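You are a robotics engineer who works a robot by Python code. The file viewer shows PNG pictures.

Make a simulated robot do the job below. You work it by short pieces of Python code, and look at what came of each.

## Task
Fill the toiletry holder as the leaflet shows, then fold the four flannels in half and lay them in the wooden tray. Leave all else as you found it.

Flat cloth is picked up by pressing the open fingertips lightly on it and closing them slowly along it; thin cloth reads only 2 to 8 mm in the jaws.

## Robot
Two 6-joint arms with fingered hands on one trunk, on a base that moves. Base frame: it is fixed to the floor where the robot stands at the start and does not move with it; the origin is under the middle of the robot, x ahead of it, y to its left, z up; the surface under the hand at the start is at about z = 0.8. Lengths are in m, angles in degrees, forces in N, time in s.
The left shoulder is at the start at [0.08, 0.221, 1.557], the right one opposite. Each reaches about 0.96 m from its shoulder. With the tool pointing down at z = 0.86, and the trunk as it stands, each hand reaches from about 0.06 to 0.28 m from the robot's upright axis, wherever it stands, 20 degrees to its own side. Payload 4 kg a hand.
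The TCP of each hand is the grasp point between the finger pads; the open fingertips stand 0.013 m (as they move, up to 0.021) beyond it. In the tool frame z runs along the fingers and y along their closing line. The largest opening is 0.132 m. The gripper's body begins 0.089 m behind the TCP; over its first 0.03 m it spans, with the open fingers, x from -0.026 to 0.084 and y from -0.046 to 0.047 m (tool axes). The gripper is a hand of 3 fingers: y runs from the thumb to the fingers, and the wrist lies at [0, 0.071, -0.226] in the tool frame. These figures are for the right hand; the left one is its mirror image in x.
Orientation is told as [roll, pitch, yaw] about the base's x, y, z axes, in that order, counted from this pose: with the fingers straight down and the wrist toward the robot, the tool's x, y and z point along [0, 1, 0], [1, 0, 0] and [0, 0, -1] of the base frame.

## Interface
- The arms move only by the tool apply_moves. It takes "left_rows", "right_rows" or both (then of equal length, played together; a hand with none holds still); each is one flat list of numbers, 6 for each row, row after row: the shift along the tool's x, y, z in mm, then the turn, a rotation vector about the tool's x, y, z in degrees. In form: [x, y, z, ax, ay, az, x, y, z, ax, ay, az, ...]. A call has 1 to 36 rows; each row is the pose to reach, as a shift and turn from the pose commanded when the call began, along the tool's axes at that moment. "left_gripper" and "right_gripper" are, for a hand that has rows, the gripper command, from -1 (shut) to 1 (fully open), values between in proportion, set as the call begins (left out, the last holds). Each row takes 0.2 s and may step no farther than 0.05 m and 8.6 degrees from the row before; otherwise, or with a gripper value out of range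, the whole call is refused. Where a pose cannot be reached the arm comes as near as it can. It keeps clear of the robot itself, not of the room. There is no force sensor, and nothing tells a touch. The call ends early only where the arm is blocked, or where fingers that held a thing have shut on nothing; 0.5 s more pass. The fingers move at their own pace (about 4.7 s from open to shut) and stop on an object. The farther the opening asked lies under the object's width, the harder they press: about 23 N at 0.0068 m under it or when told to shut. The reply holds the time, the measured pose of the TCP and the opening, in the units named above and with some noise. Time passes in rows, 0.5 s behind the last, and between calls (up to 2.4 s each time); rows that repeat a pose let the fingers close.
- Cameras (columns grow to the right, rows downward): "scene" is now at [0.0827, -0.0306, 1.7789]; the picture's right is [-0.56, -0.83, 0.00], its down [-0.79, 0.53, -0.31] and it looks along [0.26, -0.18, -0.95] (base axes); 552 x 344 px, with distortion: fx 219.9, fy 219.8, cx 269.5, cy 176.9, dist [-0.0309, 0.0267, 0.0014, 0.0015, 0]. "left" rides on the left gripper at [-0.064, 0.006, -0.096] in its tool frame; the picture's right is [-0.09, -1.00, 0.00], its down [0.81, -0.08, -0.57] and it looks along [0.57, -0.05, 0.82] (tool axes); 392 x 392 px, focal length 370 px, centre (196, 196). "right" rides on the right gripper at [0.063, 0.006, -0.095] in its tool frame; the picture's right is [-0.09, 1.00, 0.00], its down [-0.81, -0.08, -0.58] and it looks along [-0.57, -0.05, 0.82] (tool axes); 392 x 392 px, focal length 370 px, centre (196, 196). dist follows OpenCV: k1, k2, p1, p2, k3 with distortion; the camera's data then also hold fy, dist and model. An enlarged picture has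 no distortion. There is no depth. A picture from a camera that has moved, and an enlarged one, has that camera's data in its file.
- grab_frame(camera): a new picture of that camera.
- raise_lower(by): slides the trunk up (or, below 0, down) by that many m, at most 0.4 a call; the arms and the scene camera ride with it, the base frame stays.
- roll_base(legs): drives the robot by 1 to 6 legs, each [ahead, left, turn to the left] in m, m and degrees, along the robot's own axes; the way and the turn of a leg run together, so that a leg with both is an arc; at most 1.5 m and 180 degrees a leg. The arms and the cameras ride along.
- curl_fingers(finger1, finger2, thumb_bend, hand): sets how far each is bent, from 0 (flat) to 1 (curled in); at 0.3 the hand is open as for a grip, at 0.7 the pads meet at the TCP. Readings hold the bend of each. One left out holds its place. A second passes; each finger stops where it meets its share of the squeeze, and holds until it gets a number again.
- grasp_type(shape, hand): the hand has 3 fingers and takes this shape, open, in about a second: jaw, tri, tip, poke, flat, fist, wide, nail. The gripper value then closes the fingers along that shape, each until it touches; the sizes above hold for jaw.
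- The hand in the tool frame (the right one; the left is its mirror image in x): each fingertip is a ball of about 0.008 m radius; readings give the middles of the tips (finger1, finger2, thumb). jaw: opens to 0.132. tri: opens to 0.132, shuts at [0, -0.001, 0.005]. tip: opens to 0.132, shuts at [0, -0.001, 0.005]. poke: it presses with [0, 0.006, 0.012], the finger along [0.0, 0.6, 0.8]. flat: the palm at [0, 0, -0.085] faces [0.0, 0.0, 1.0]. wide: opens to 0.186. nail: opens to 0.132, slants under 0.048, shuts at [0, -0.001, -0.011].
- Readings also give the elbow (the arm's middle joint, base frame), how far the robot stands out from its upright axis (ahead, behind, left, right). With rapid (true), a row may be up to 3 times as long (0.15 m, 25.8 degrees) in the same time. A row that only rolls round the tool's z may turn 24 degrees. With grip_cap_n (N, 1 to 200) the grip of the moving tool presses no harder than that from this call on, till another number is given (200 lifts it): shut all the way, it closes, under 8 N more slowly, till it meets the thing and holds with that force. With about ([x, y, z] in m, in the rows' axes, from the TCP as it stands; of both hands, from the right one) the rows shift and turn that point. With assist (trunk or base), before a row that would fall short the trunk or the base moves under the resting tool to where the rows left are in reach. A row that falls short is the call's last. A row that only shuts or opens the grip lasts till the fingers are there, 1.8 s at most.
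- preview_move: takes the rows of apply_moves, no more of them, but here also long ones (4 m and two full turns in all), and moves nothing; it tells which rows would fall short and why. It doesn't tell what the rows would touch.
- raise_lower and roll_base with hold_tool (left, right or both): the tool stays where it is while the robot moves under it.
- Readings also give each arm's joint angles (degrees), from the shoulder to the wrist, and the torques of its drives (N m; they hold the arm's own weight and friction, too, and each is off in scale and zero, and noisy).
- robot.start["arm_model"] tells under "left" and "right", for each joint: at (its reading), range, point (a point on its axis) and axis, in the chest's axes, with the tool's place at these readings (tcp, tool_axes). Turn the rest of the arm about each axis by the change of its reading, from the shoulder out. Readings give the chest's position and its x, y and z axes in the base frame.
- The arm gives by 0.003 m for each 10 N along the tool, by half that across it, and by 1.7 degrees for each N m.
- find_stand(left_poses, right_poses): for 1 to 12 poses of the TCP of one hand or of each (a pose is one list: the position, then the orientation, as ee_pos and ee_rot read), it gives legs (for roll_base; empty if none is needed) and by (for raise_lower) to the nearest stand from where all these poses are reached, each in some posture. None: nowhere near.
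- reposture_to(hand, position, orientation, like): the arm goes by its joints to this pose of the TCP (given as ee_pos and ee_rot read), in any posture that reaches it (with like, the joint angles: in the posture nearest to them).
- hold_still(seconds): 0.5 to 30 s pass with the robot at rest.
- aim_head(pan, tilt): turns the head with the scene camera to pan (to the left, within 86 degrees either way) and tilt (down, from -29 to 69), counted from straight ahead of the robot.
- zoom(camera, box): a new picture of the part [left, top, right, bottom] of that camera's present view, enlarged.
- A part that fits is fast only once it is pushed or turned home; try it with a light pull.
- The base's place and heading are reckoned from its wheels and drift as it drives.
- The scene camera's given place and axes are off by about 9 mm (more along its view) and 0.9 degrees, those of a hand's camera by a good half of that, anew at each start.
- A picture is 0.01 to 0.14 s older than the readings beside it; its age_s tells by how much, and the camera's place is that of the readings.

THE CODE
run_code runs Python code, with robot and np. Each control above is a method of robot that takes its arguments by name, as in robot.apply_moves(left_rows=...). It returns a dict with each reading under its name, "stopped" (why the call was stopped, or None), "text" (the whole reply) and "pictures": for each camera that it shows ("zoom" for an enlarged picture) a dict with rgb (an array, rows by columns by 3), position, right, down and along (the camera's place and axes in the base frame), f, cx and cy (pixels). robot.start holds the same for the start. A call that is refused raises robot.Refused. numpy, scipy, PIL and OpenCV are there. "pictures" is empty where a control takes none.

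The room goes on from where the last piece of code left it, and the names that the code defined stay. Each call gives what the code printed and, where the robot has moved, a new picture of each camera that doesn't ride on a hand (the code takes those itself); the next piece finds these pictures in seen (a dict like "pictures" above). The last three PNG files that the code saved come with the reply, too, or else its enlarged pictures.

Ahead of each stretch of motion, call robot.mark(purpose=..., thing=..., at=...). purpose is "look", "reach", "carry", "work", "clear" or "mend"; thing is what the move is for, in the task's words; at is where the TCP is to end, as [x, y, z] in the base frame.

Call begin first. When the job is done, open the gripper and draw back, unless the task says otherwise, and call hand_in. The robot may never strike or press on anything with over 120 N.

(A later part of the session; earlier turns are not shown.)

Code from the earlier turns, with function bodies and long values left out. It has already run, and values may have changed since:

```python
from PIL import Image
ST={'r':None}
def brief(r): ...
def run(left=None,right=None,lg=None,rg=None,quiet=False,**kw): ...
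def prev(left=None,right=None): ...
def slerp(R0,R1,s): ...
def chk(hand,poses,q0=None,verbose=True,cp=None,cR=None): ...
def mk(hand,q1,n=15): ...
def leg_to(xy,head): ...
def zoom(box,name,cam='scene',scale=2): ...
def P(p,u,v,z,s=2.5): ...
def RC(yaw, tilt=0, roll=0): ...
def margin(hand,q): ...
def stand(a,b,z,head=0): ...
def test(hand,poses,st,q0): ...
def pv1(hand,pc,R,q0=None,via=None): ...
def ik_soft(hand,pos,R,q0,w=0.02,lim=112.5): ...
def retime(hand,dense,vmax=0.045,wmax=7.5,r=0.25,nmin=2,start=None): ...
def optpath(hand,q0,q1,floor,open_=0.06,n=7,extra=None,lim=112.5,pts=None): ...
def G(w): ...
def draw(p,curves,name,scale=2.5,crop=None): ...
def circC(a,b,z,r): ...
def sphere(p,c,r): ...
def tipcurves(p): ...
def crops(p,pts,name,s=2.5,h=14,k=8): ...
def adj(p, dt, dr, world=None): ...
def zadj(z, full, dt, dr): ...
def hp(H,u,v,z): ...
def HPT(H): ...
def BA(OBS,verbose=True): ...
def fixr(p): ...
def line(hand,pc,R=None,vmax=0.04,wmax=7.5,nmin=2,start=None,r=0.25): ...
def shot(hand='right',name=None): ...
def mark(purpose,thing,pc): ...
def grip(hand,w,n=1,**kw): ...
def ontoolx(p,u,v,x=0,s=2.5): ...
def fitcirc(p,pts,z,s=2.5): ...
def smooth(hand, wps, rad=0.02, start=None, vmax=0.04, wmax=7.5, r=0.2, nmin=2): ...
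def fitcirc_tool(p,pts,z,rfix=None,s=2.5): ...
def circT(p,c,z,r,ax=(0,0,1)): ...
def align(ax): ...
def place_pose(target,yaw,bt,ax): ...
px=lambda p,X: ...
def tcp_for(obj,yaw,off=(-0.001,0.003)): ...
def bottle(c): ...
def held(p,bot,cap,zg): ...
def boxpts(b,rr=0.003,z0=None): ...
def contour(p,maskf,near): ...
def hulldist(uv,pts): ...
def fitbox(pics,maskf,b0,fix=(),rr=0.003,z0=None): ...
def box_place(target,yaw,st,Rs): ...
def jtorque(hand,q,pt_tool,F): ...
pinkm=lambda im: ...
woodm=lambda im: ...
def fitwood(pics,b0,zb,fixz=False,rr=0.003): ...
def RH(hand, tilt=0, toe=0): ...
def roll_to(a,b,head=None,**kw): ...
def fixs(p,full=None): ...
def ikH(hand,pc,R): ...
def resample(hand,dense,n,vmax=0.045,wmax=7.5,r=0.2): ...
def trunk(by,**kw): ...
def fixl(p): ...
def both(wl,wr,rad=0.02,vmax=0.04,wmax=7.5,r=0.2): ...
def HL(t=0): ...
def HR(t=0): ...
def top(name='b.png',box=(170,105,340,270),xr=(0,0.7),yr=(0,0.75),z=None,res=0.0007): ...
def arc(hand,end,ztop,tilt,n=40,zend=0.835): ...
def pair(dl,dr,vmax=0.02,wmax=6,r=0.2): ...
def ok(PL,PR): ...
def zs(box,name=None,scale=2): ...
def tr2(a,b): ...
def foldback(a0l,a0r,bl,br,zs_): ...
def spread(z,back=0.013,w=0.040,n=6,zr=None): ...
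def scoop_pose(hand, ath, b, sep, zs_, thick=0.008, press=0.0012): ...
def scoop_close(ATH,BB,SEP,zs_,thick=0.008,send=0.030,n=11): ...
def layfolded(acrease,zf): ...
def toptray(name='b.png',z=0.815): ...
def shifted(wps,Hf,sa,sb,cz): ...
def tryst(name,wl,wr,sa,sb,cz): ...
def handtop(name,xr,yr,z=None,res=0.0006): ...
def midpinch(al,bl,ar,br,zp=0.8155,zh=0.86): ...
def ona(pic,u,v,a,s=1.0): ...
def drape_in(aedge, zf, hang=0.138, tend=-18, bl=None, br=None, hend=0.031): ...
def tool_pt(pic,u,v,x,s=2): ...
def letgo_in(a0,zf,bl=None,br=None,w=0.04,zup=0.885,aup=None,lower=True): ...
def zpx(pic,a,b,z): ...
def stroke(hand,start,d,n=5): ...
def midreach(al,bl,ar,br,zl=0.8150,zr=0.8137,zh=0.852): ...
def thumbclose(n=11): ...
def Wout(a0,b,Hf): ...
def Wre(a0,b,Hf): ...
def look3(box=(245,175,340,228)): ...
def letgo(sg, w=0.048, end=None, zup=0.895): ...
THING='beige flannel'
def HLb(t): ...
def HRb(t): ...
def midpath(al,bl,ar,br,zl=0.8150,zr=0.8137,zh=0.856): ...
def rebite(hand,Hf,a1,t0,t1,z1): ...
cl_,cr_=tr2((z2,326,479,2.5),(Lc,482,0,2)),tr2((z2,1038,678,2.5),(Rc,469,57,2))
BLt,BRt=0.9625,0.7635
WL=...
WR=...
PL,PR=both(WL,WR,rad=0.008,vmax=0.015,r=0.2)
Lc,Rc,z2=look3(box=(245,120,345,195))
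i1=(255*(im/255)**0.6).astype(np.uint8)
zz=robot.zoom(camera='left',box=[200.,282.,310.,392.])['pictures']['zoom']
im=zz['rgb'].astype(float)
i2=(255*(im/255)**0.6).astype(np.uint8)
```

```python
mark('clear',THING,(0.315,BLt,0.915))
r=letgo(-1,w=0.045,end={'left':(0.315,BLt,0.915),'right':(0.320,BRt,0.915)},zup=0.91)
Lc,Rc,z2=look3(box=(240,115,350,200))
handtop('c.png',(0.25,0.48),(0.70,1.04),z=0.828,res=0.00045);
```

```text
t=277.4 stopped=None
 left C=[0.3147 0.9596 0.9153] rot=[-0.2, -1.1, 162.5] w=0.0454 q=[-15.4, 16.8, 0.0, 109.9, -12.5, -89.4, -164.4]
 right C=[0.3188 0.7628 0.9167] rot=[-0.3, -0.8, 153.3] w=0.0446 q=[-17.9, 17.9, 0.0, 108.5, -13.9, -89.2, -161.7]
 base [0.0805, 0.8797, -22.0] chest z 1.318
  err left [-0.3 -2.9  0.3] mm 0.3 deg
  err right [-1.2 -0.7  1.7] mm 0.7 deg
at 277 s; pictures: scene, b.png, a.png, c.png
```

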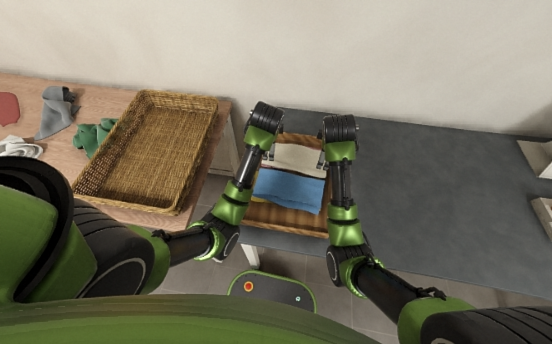

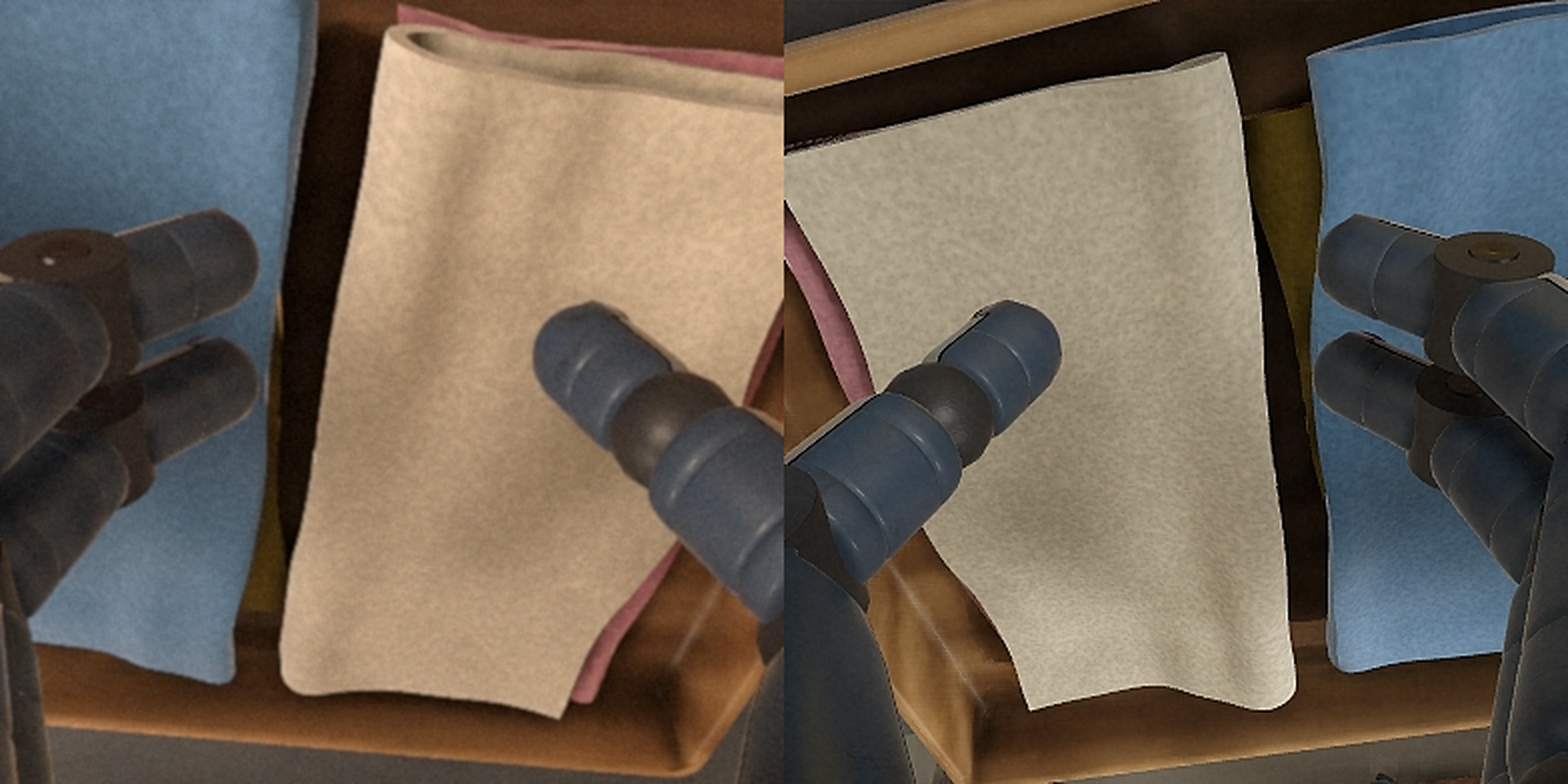

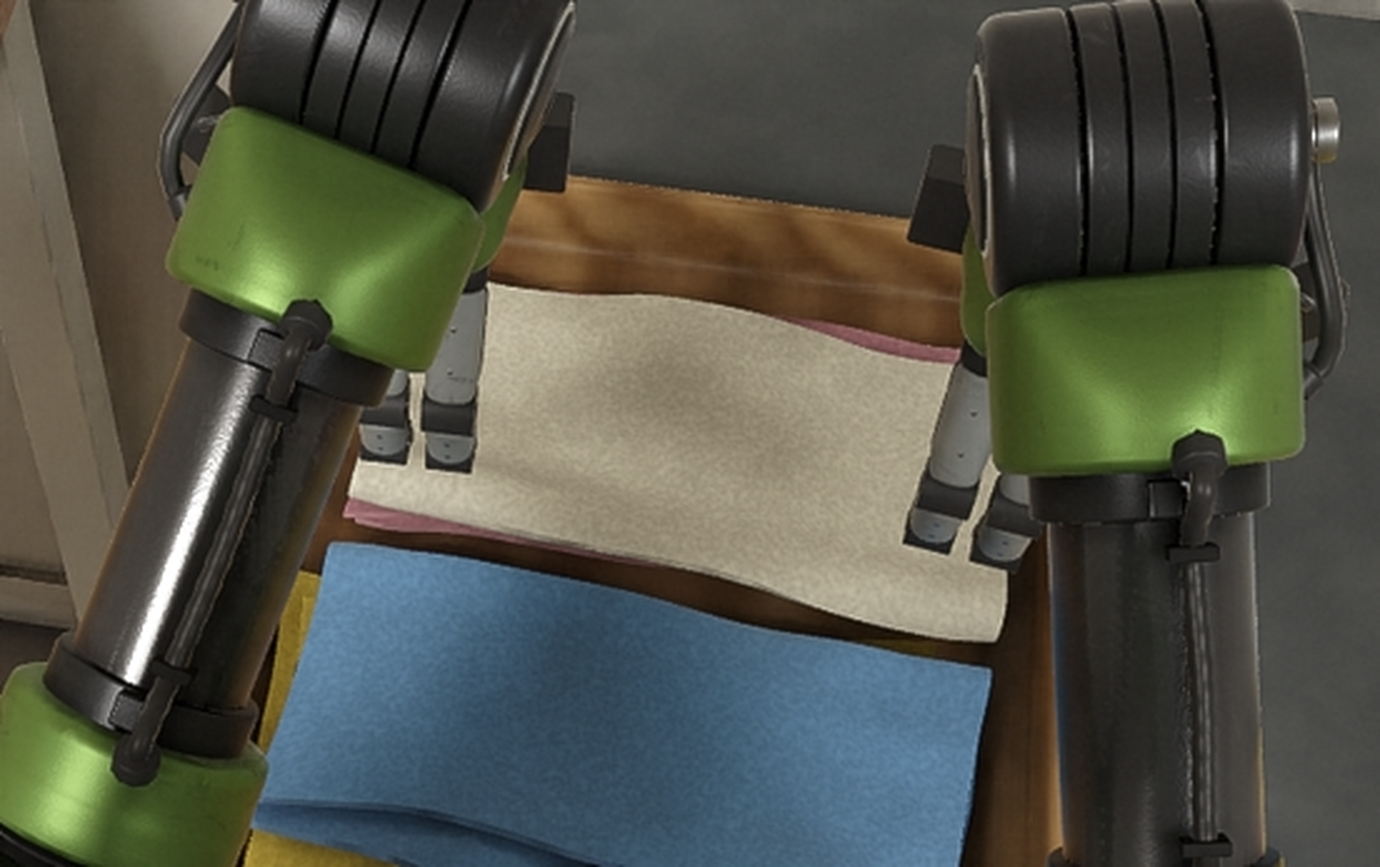

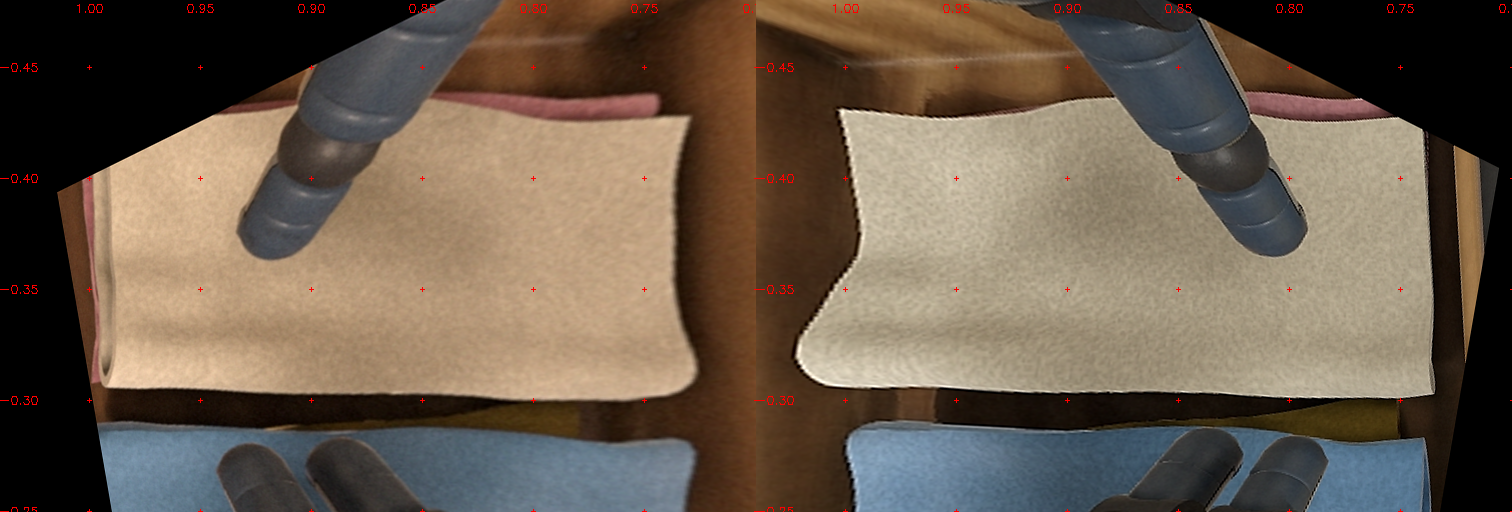

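```python
mark('clear',THING,(0.20,0.965,0.945))
PL,PR=both([((0.20,0.965,0.945),HL(0))],[((0.20,0.760,0.945),HR(0))],vmax=0.03,r=0.3)
if ok(PL,PR): r=run(left=PL,right=PR,lg=1,rg=1)
Lc,Rc,z2=look3(box=(235,120,355,240))
handtop('c.png',(0.11,0.33),(0.70,1.04),z=0.825,res=0.00045);
```

```text
t=279.1 stopped=None
 left C=[0.2004 0.9624 0.9456] rot=[-0.2, -0.2, 162.5] w=0.1317 q=[-20.2, 4.8, 0.0, 132.4, -15.8, -99.7, -163.4]
 right C=[0.1989 0.7574 0.9452] rot=[-0.6, 0.2, 153.3] w=0.1313 q=[-23.6, 5.0, 0.0, 131.9, -17.7, -99.5, -160.3]
 base [0.0805, 0.8797, -22.0] chest z 1.318
  err left [ 0.4 -2.6  0.6] mm 0.3 deg
  err right [-1.1 -2.6  0.2] mm 0.9 deg
at 279 s; pictures: scene, b.png, a.png, c.png
```

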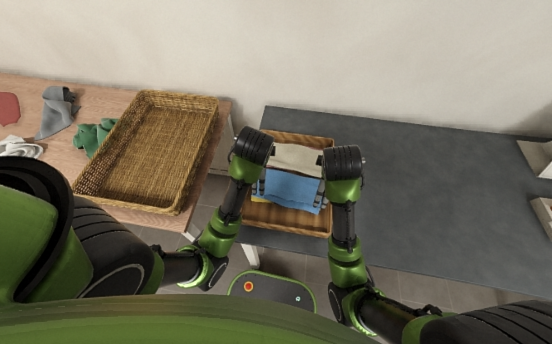

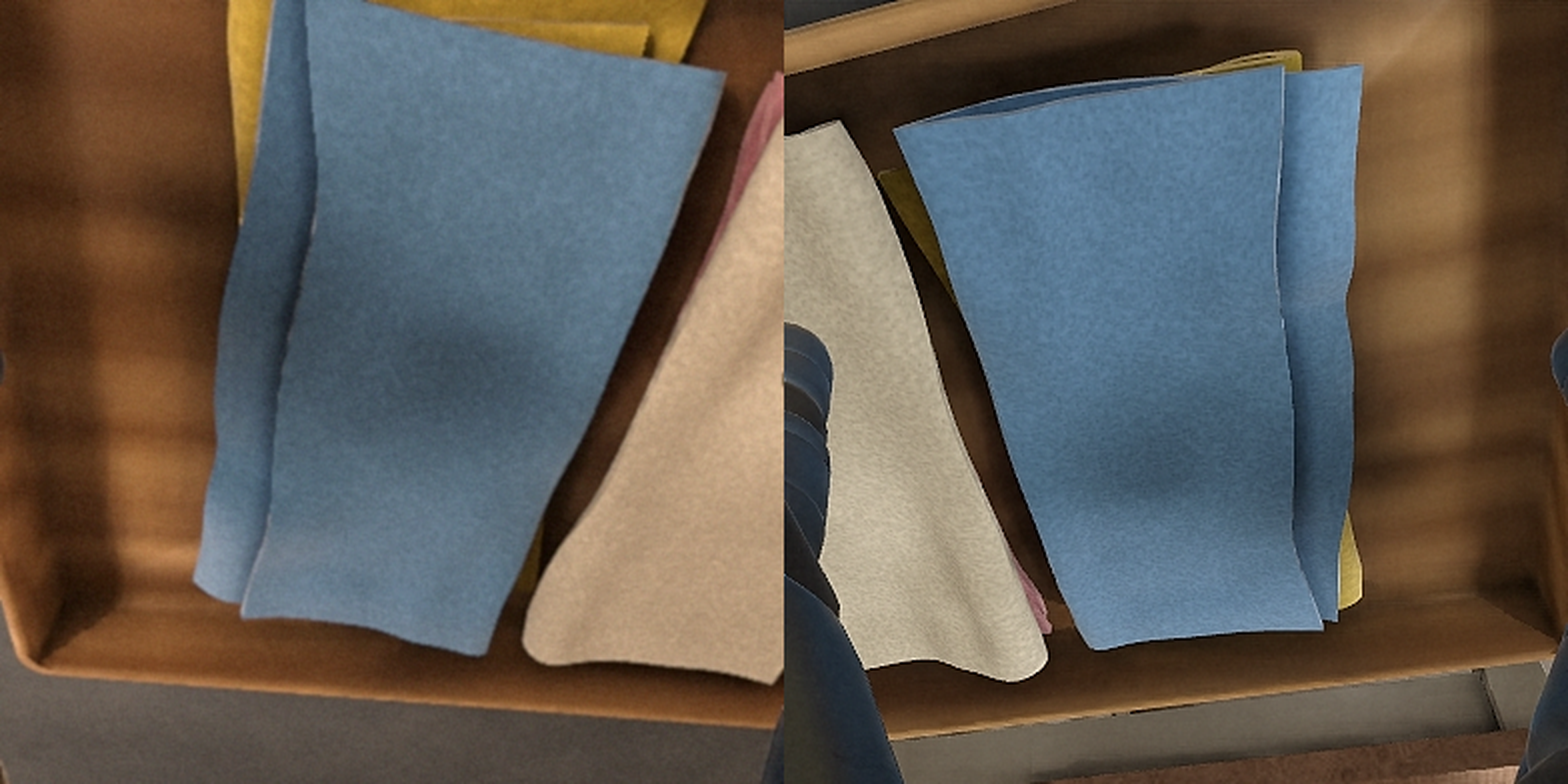

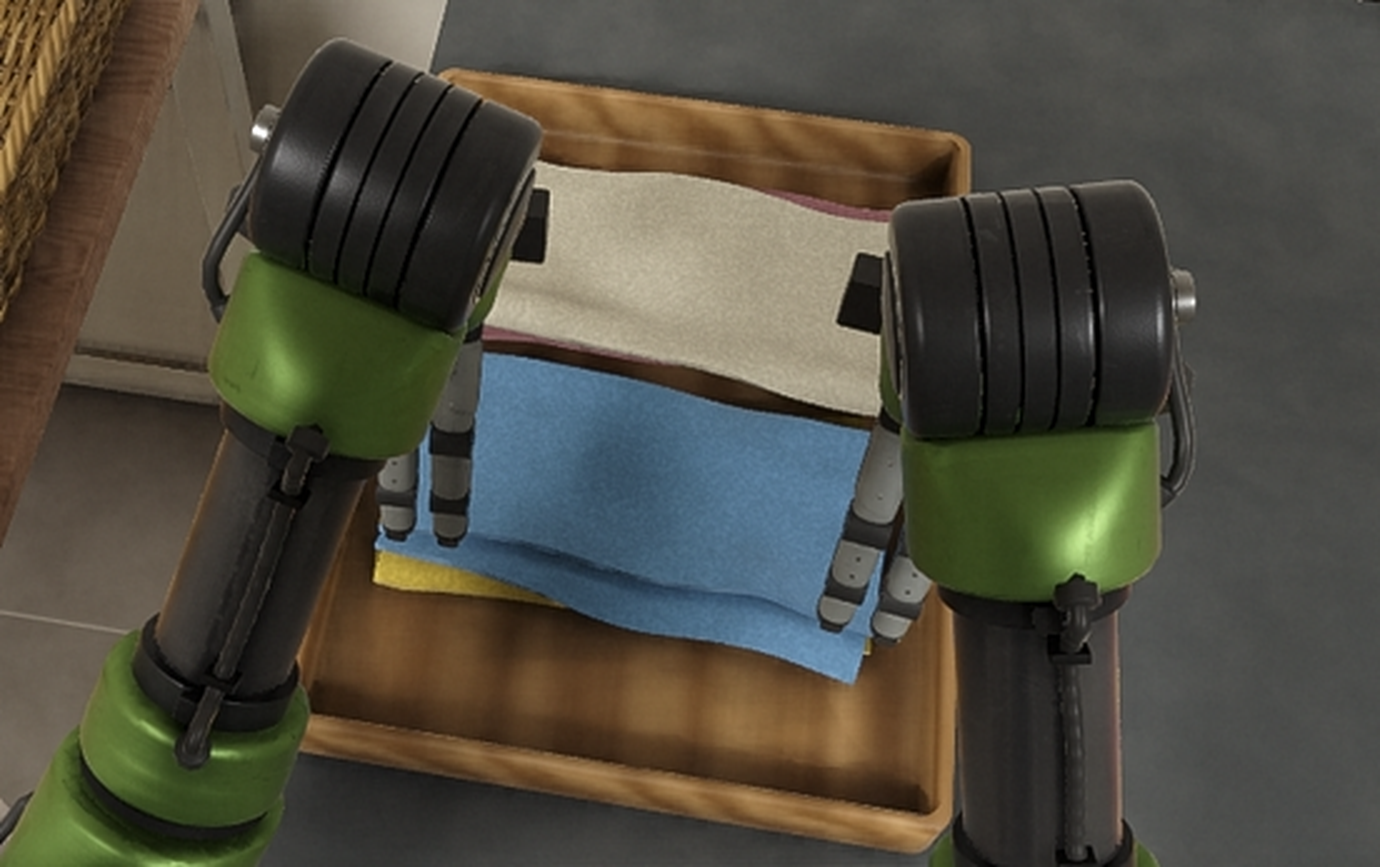

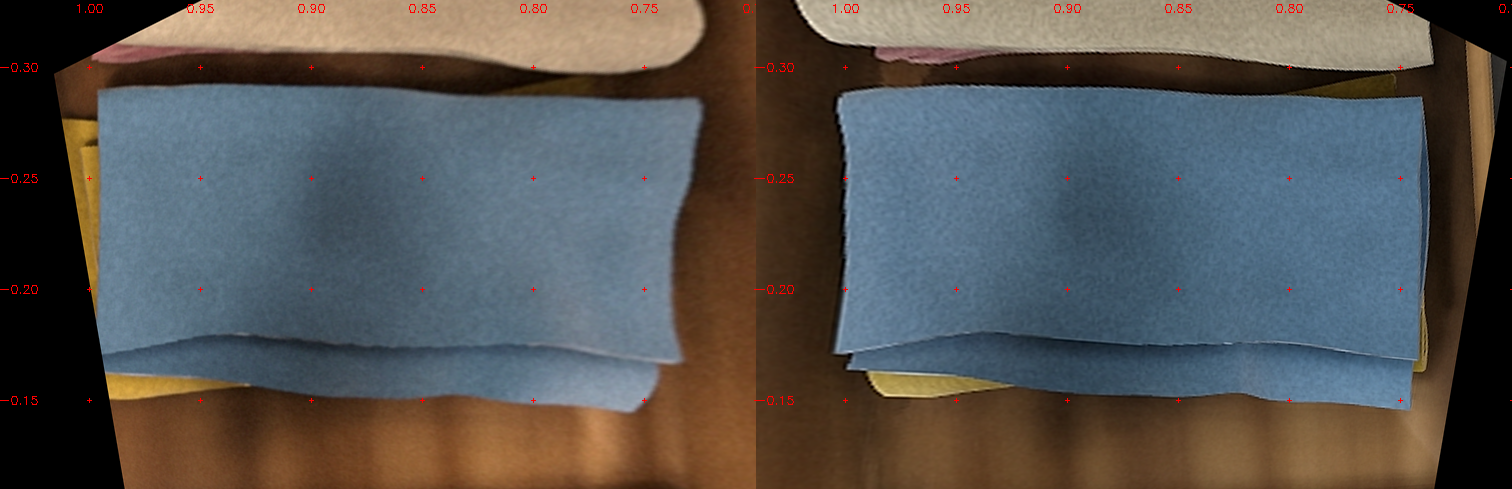

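```python
mark('clear','wooden tray',(0.20,0.962,1.095))
r=trunk(0.15)
z_=zs((225,125,355,245),'a.png',scale=2.2)
z_=zs((440,110,552,250),'b.png',scale=2.2)
Lp=shot('left'); Rp_=shot('right')
Image.fromarray(np.hstack([Lp['rgb'],Rp_['rgb']])).resize((1568,784),Image.LANCZOS).save('c.png')
```

```text
t=281.4 stopped=None
 left C=[0.2002 0.9622 1.095 ] rot=[-0.2, -0.4, 162.5] w=0.1317 q=[-20.2, 4.7, 0.0, 132.3, -15.8, -99.7, -163.4]
 right C=[0.1984 0.758  1.0946] rot=[-0.6, 0.1, 153.3] w=0.1313 q=[-23.7, 5.0, 0.0, 131.8, -17.7, -99.5, -160.2]
 base [0.0805, 0.8797, -22.0] chest z 1.468
at 281 s; pictures: scene, a.png, b.png, c.png
```

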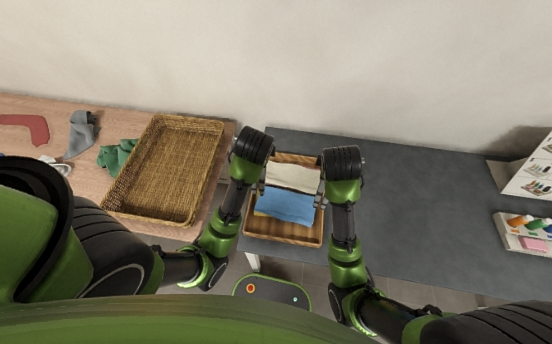

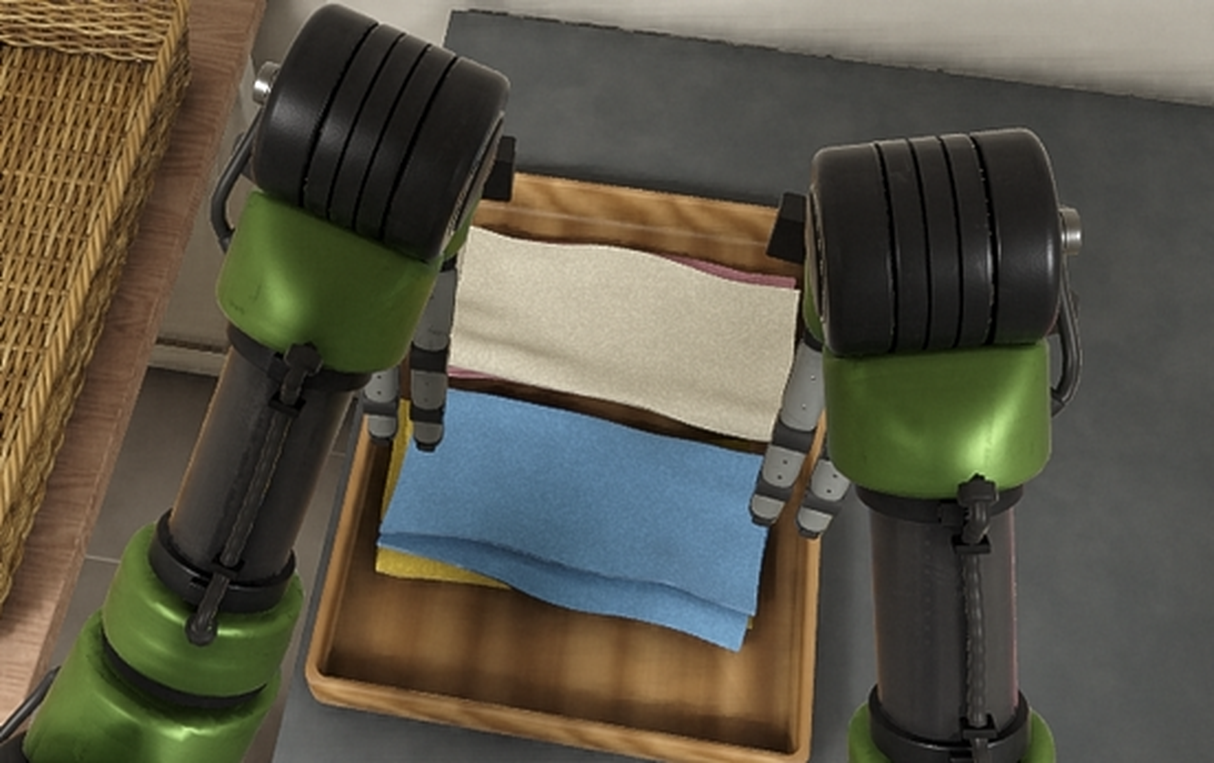

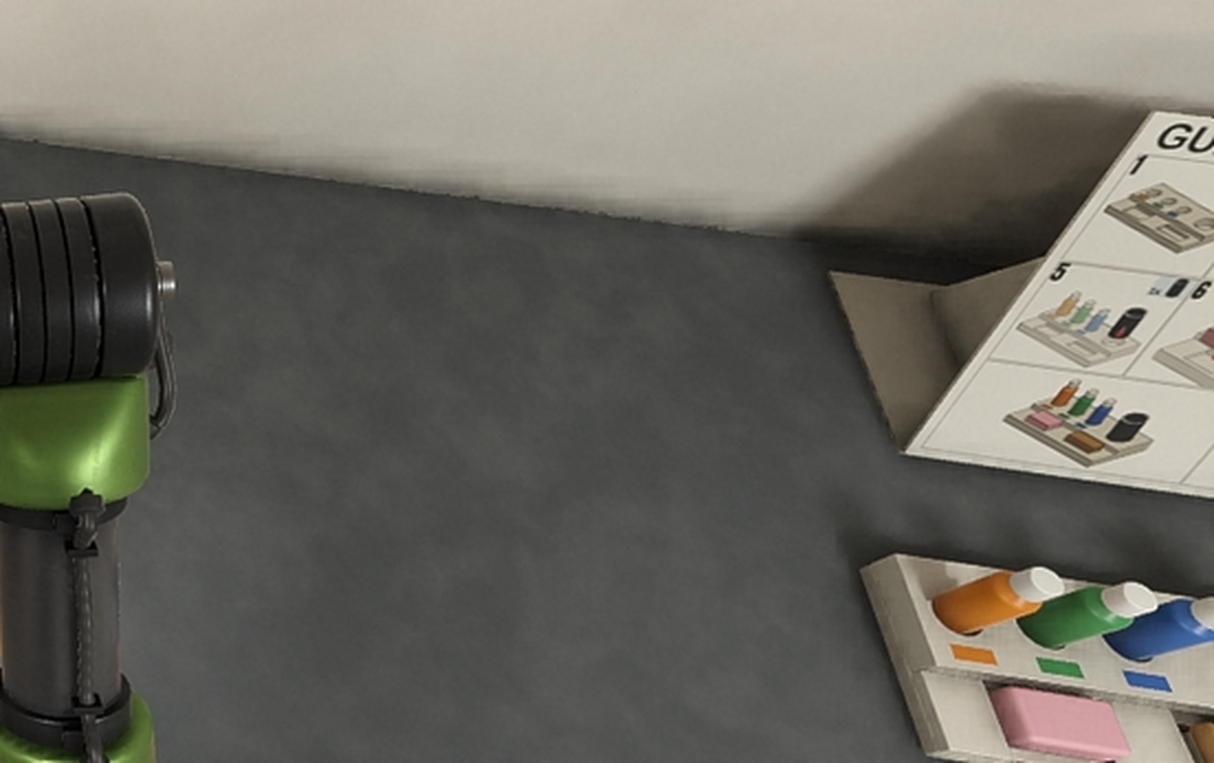

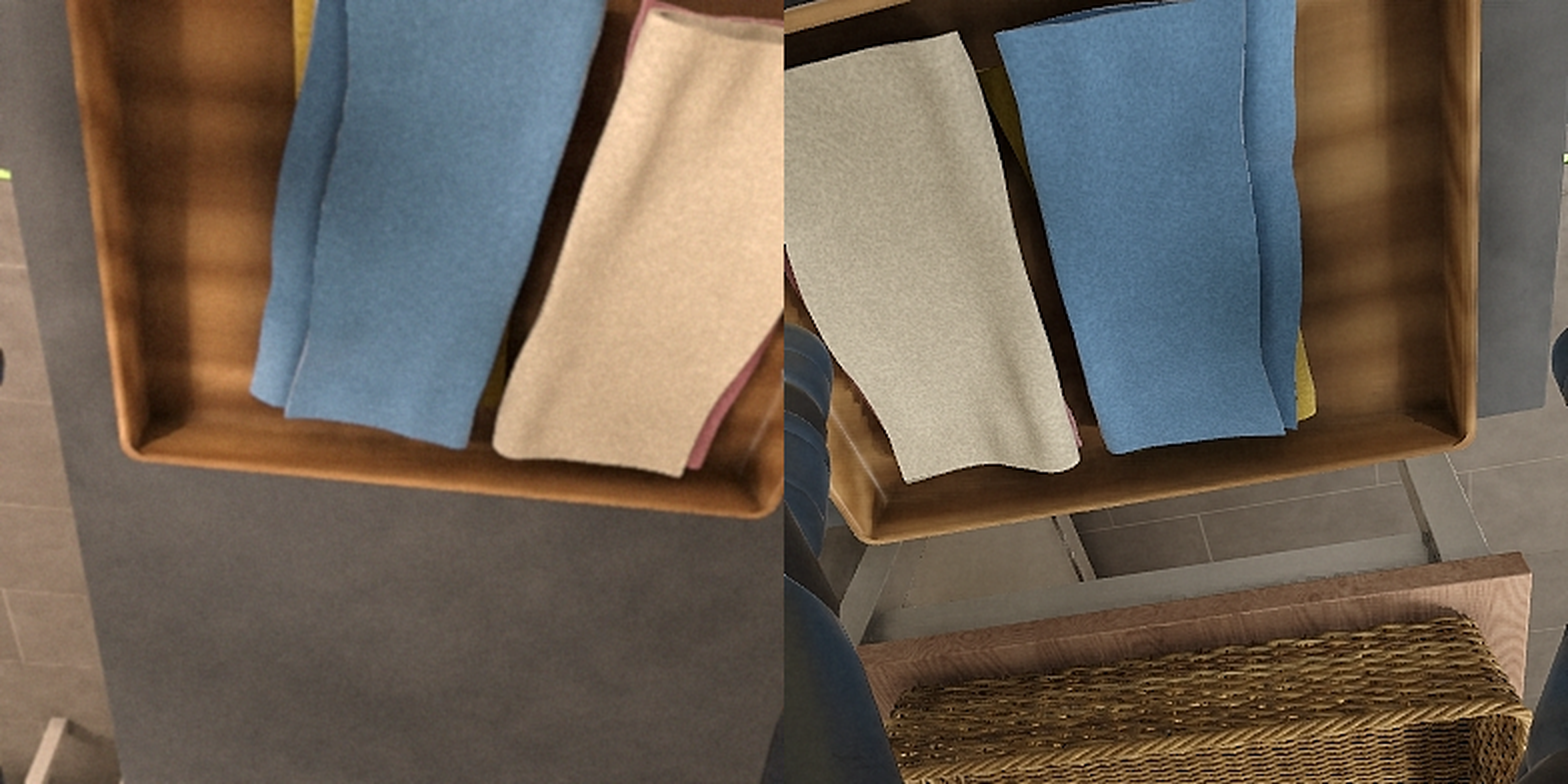

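Request:
hand_in()

```text
Handed in.
```

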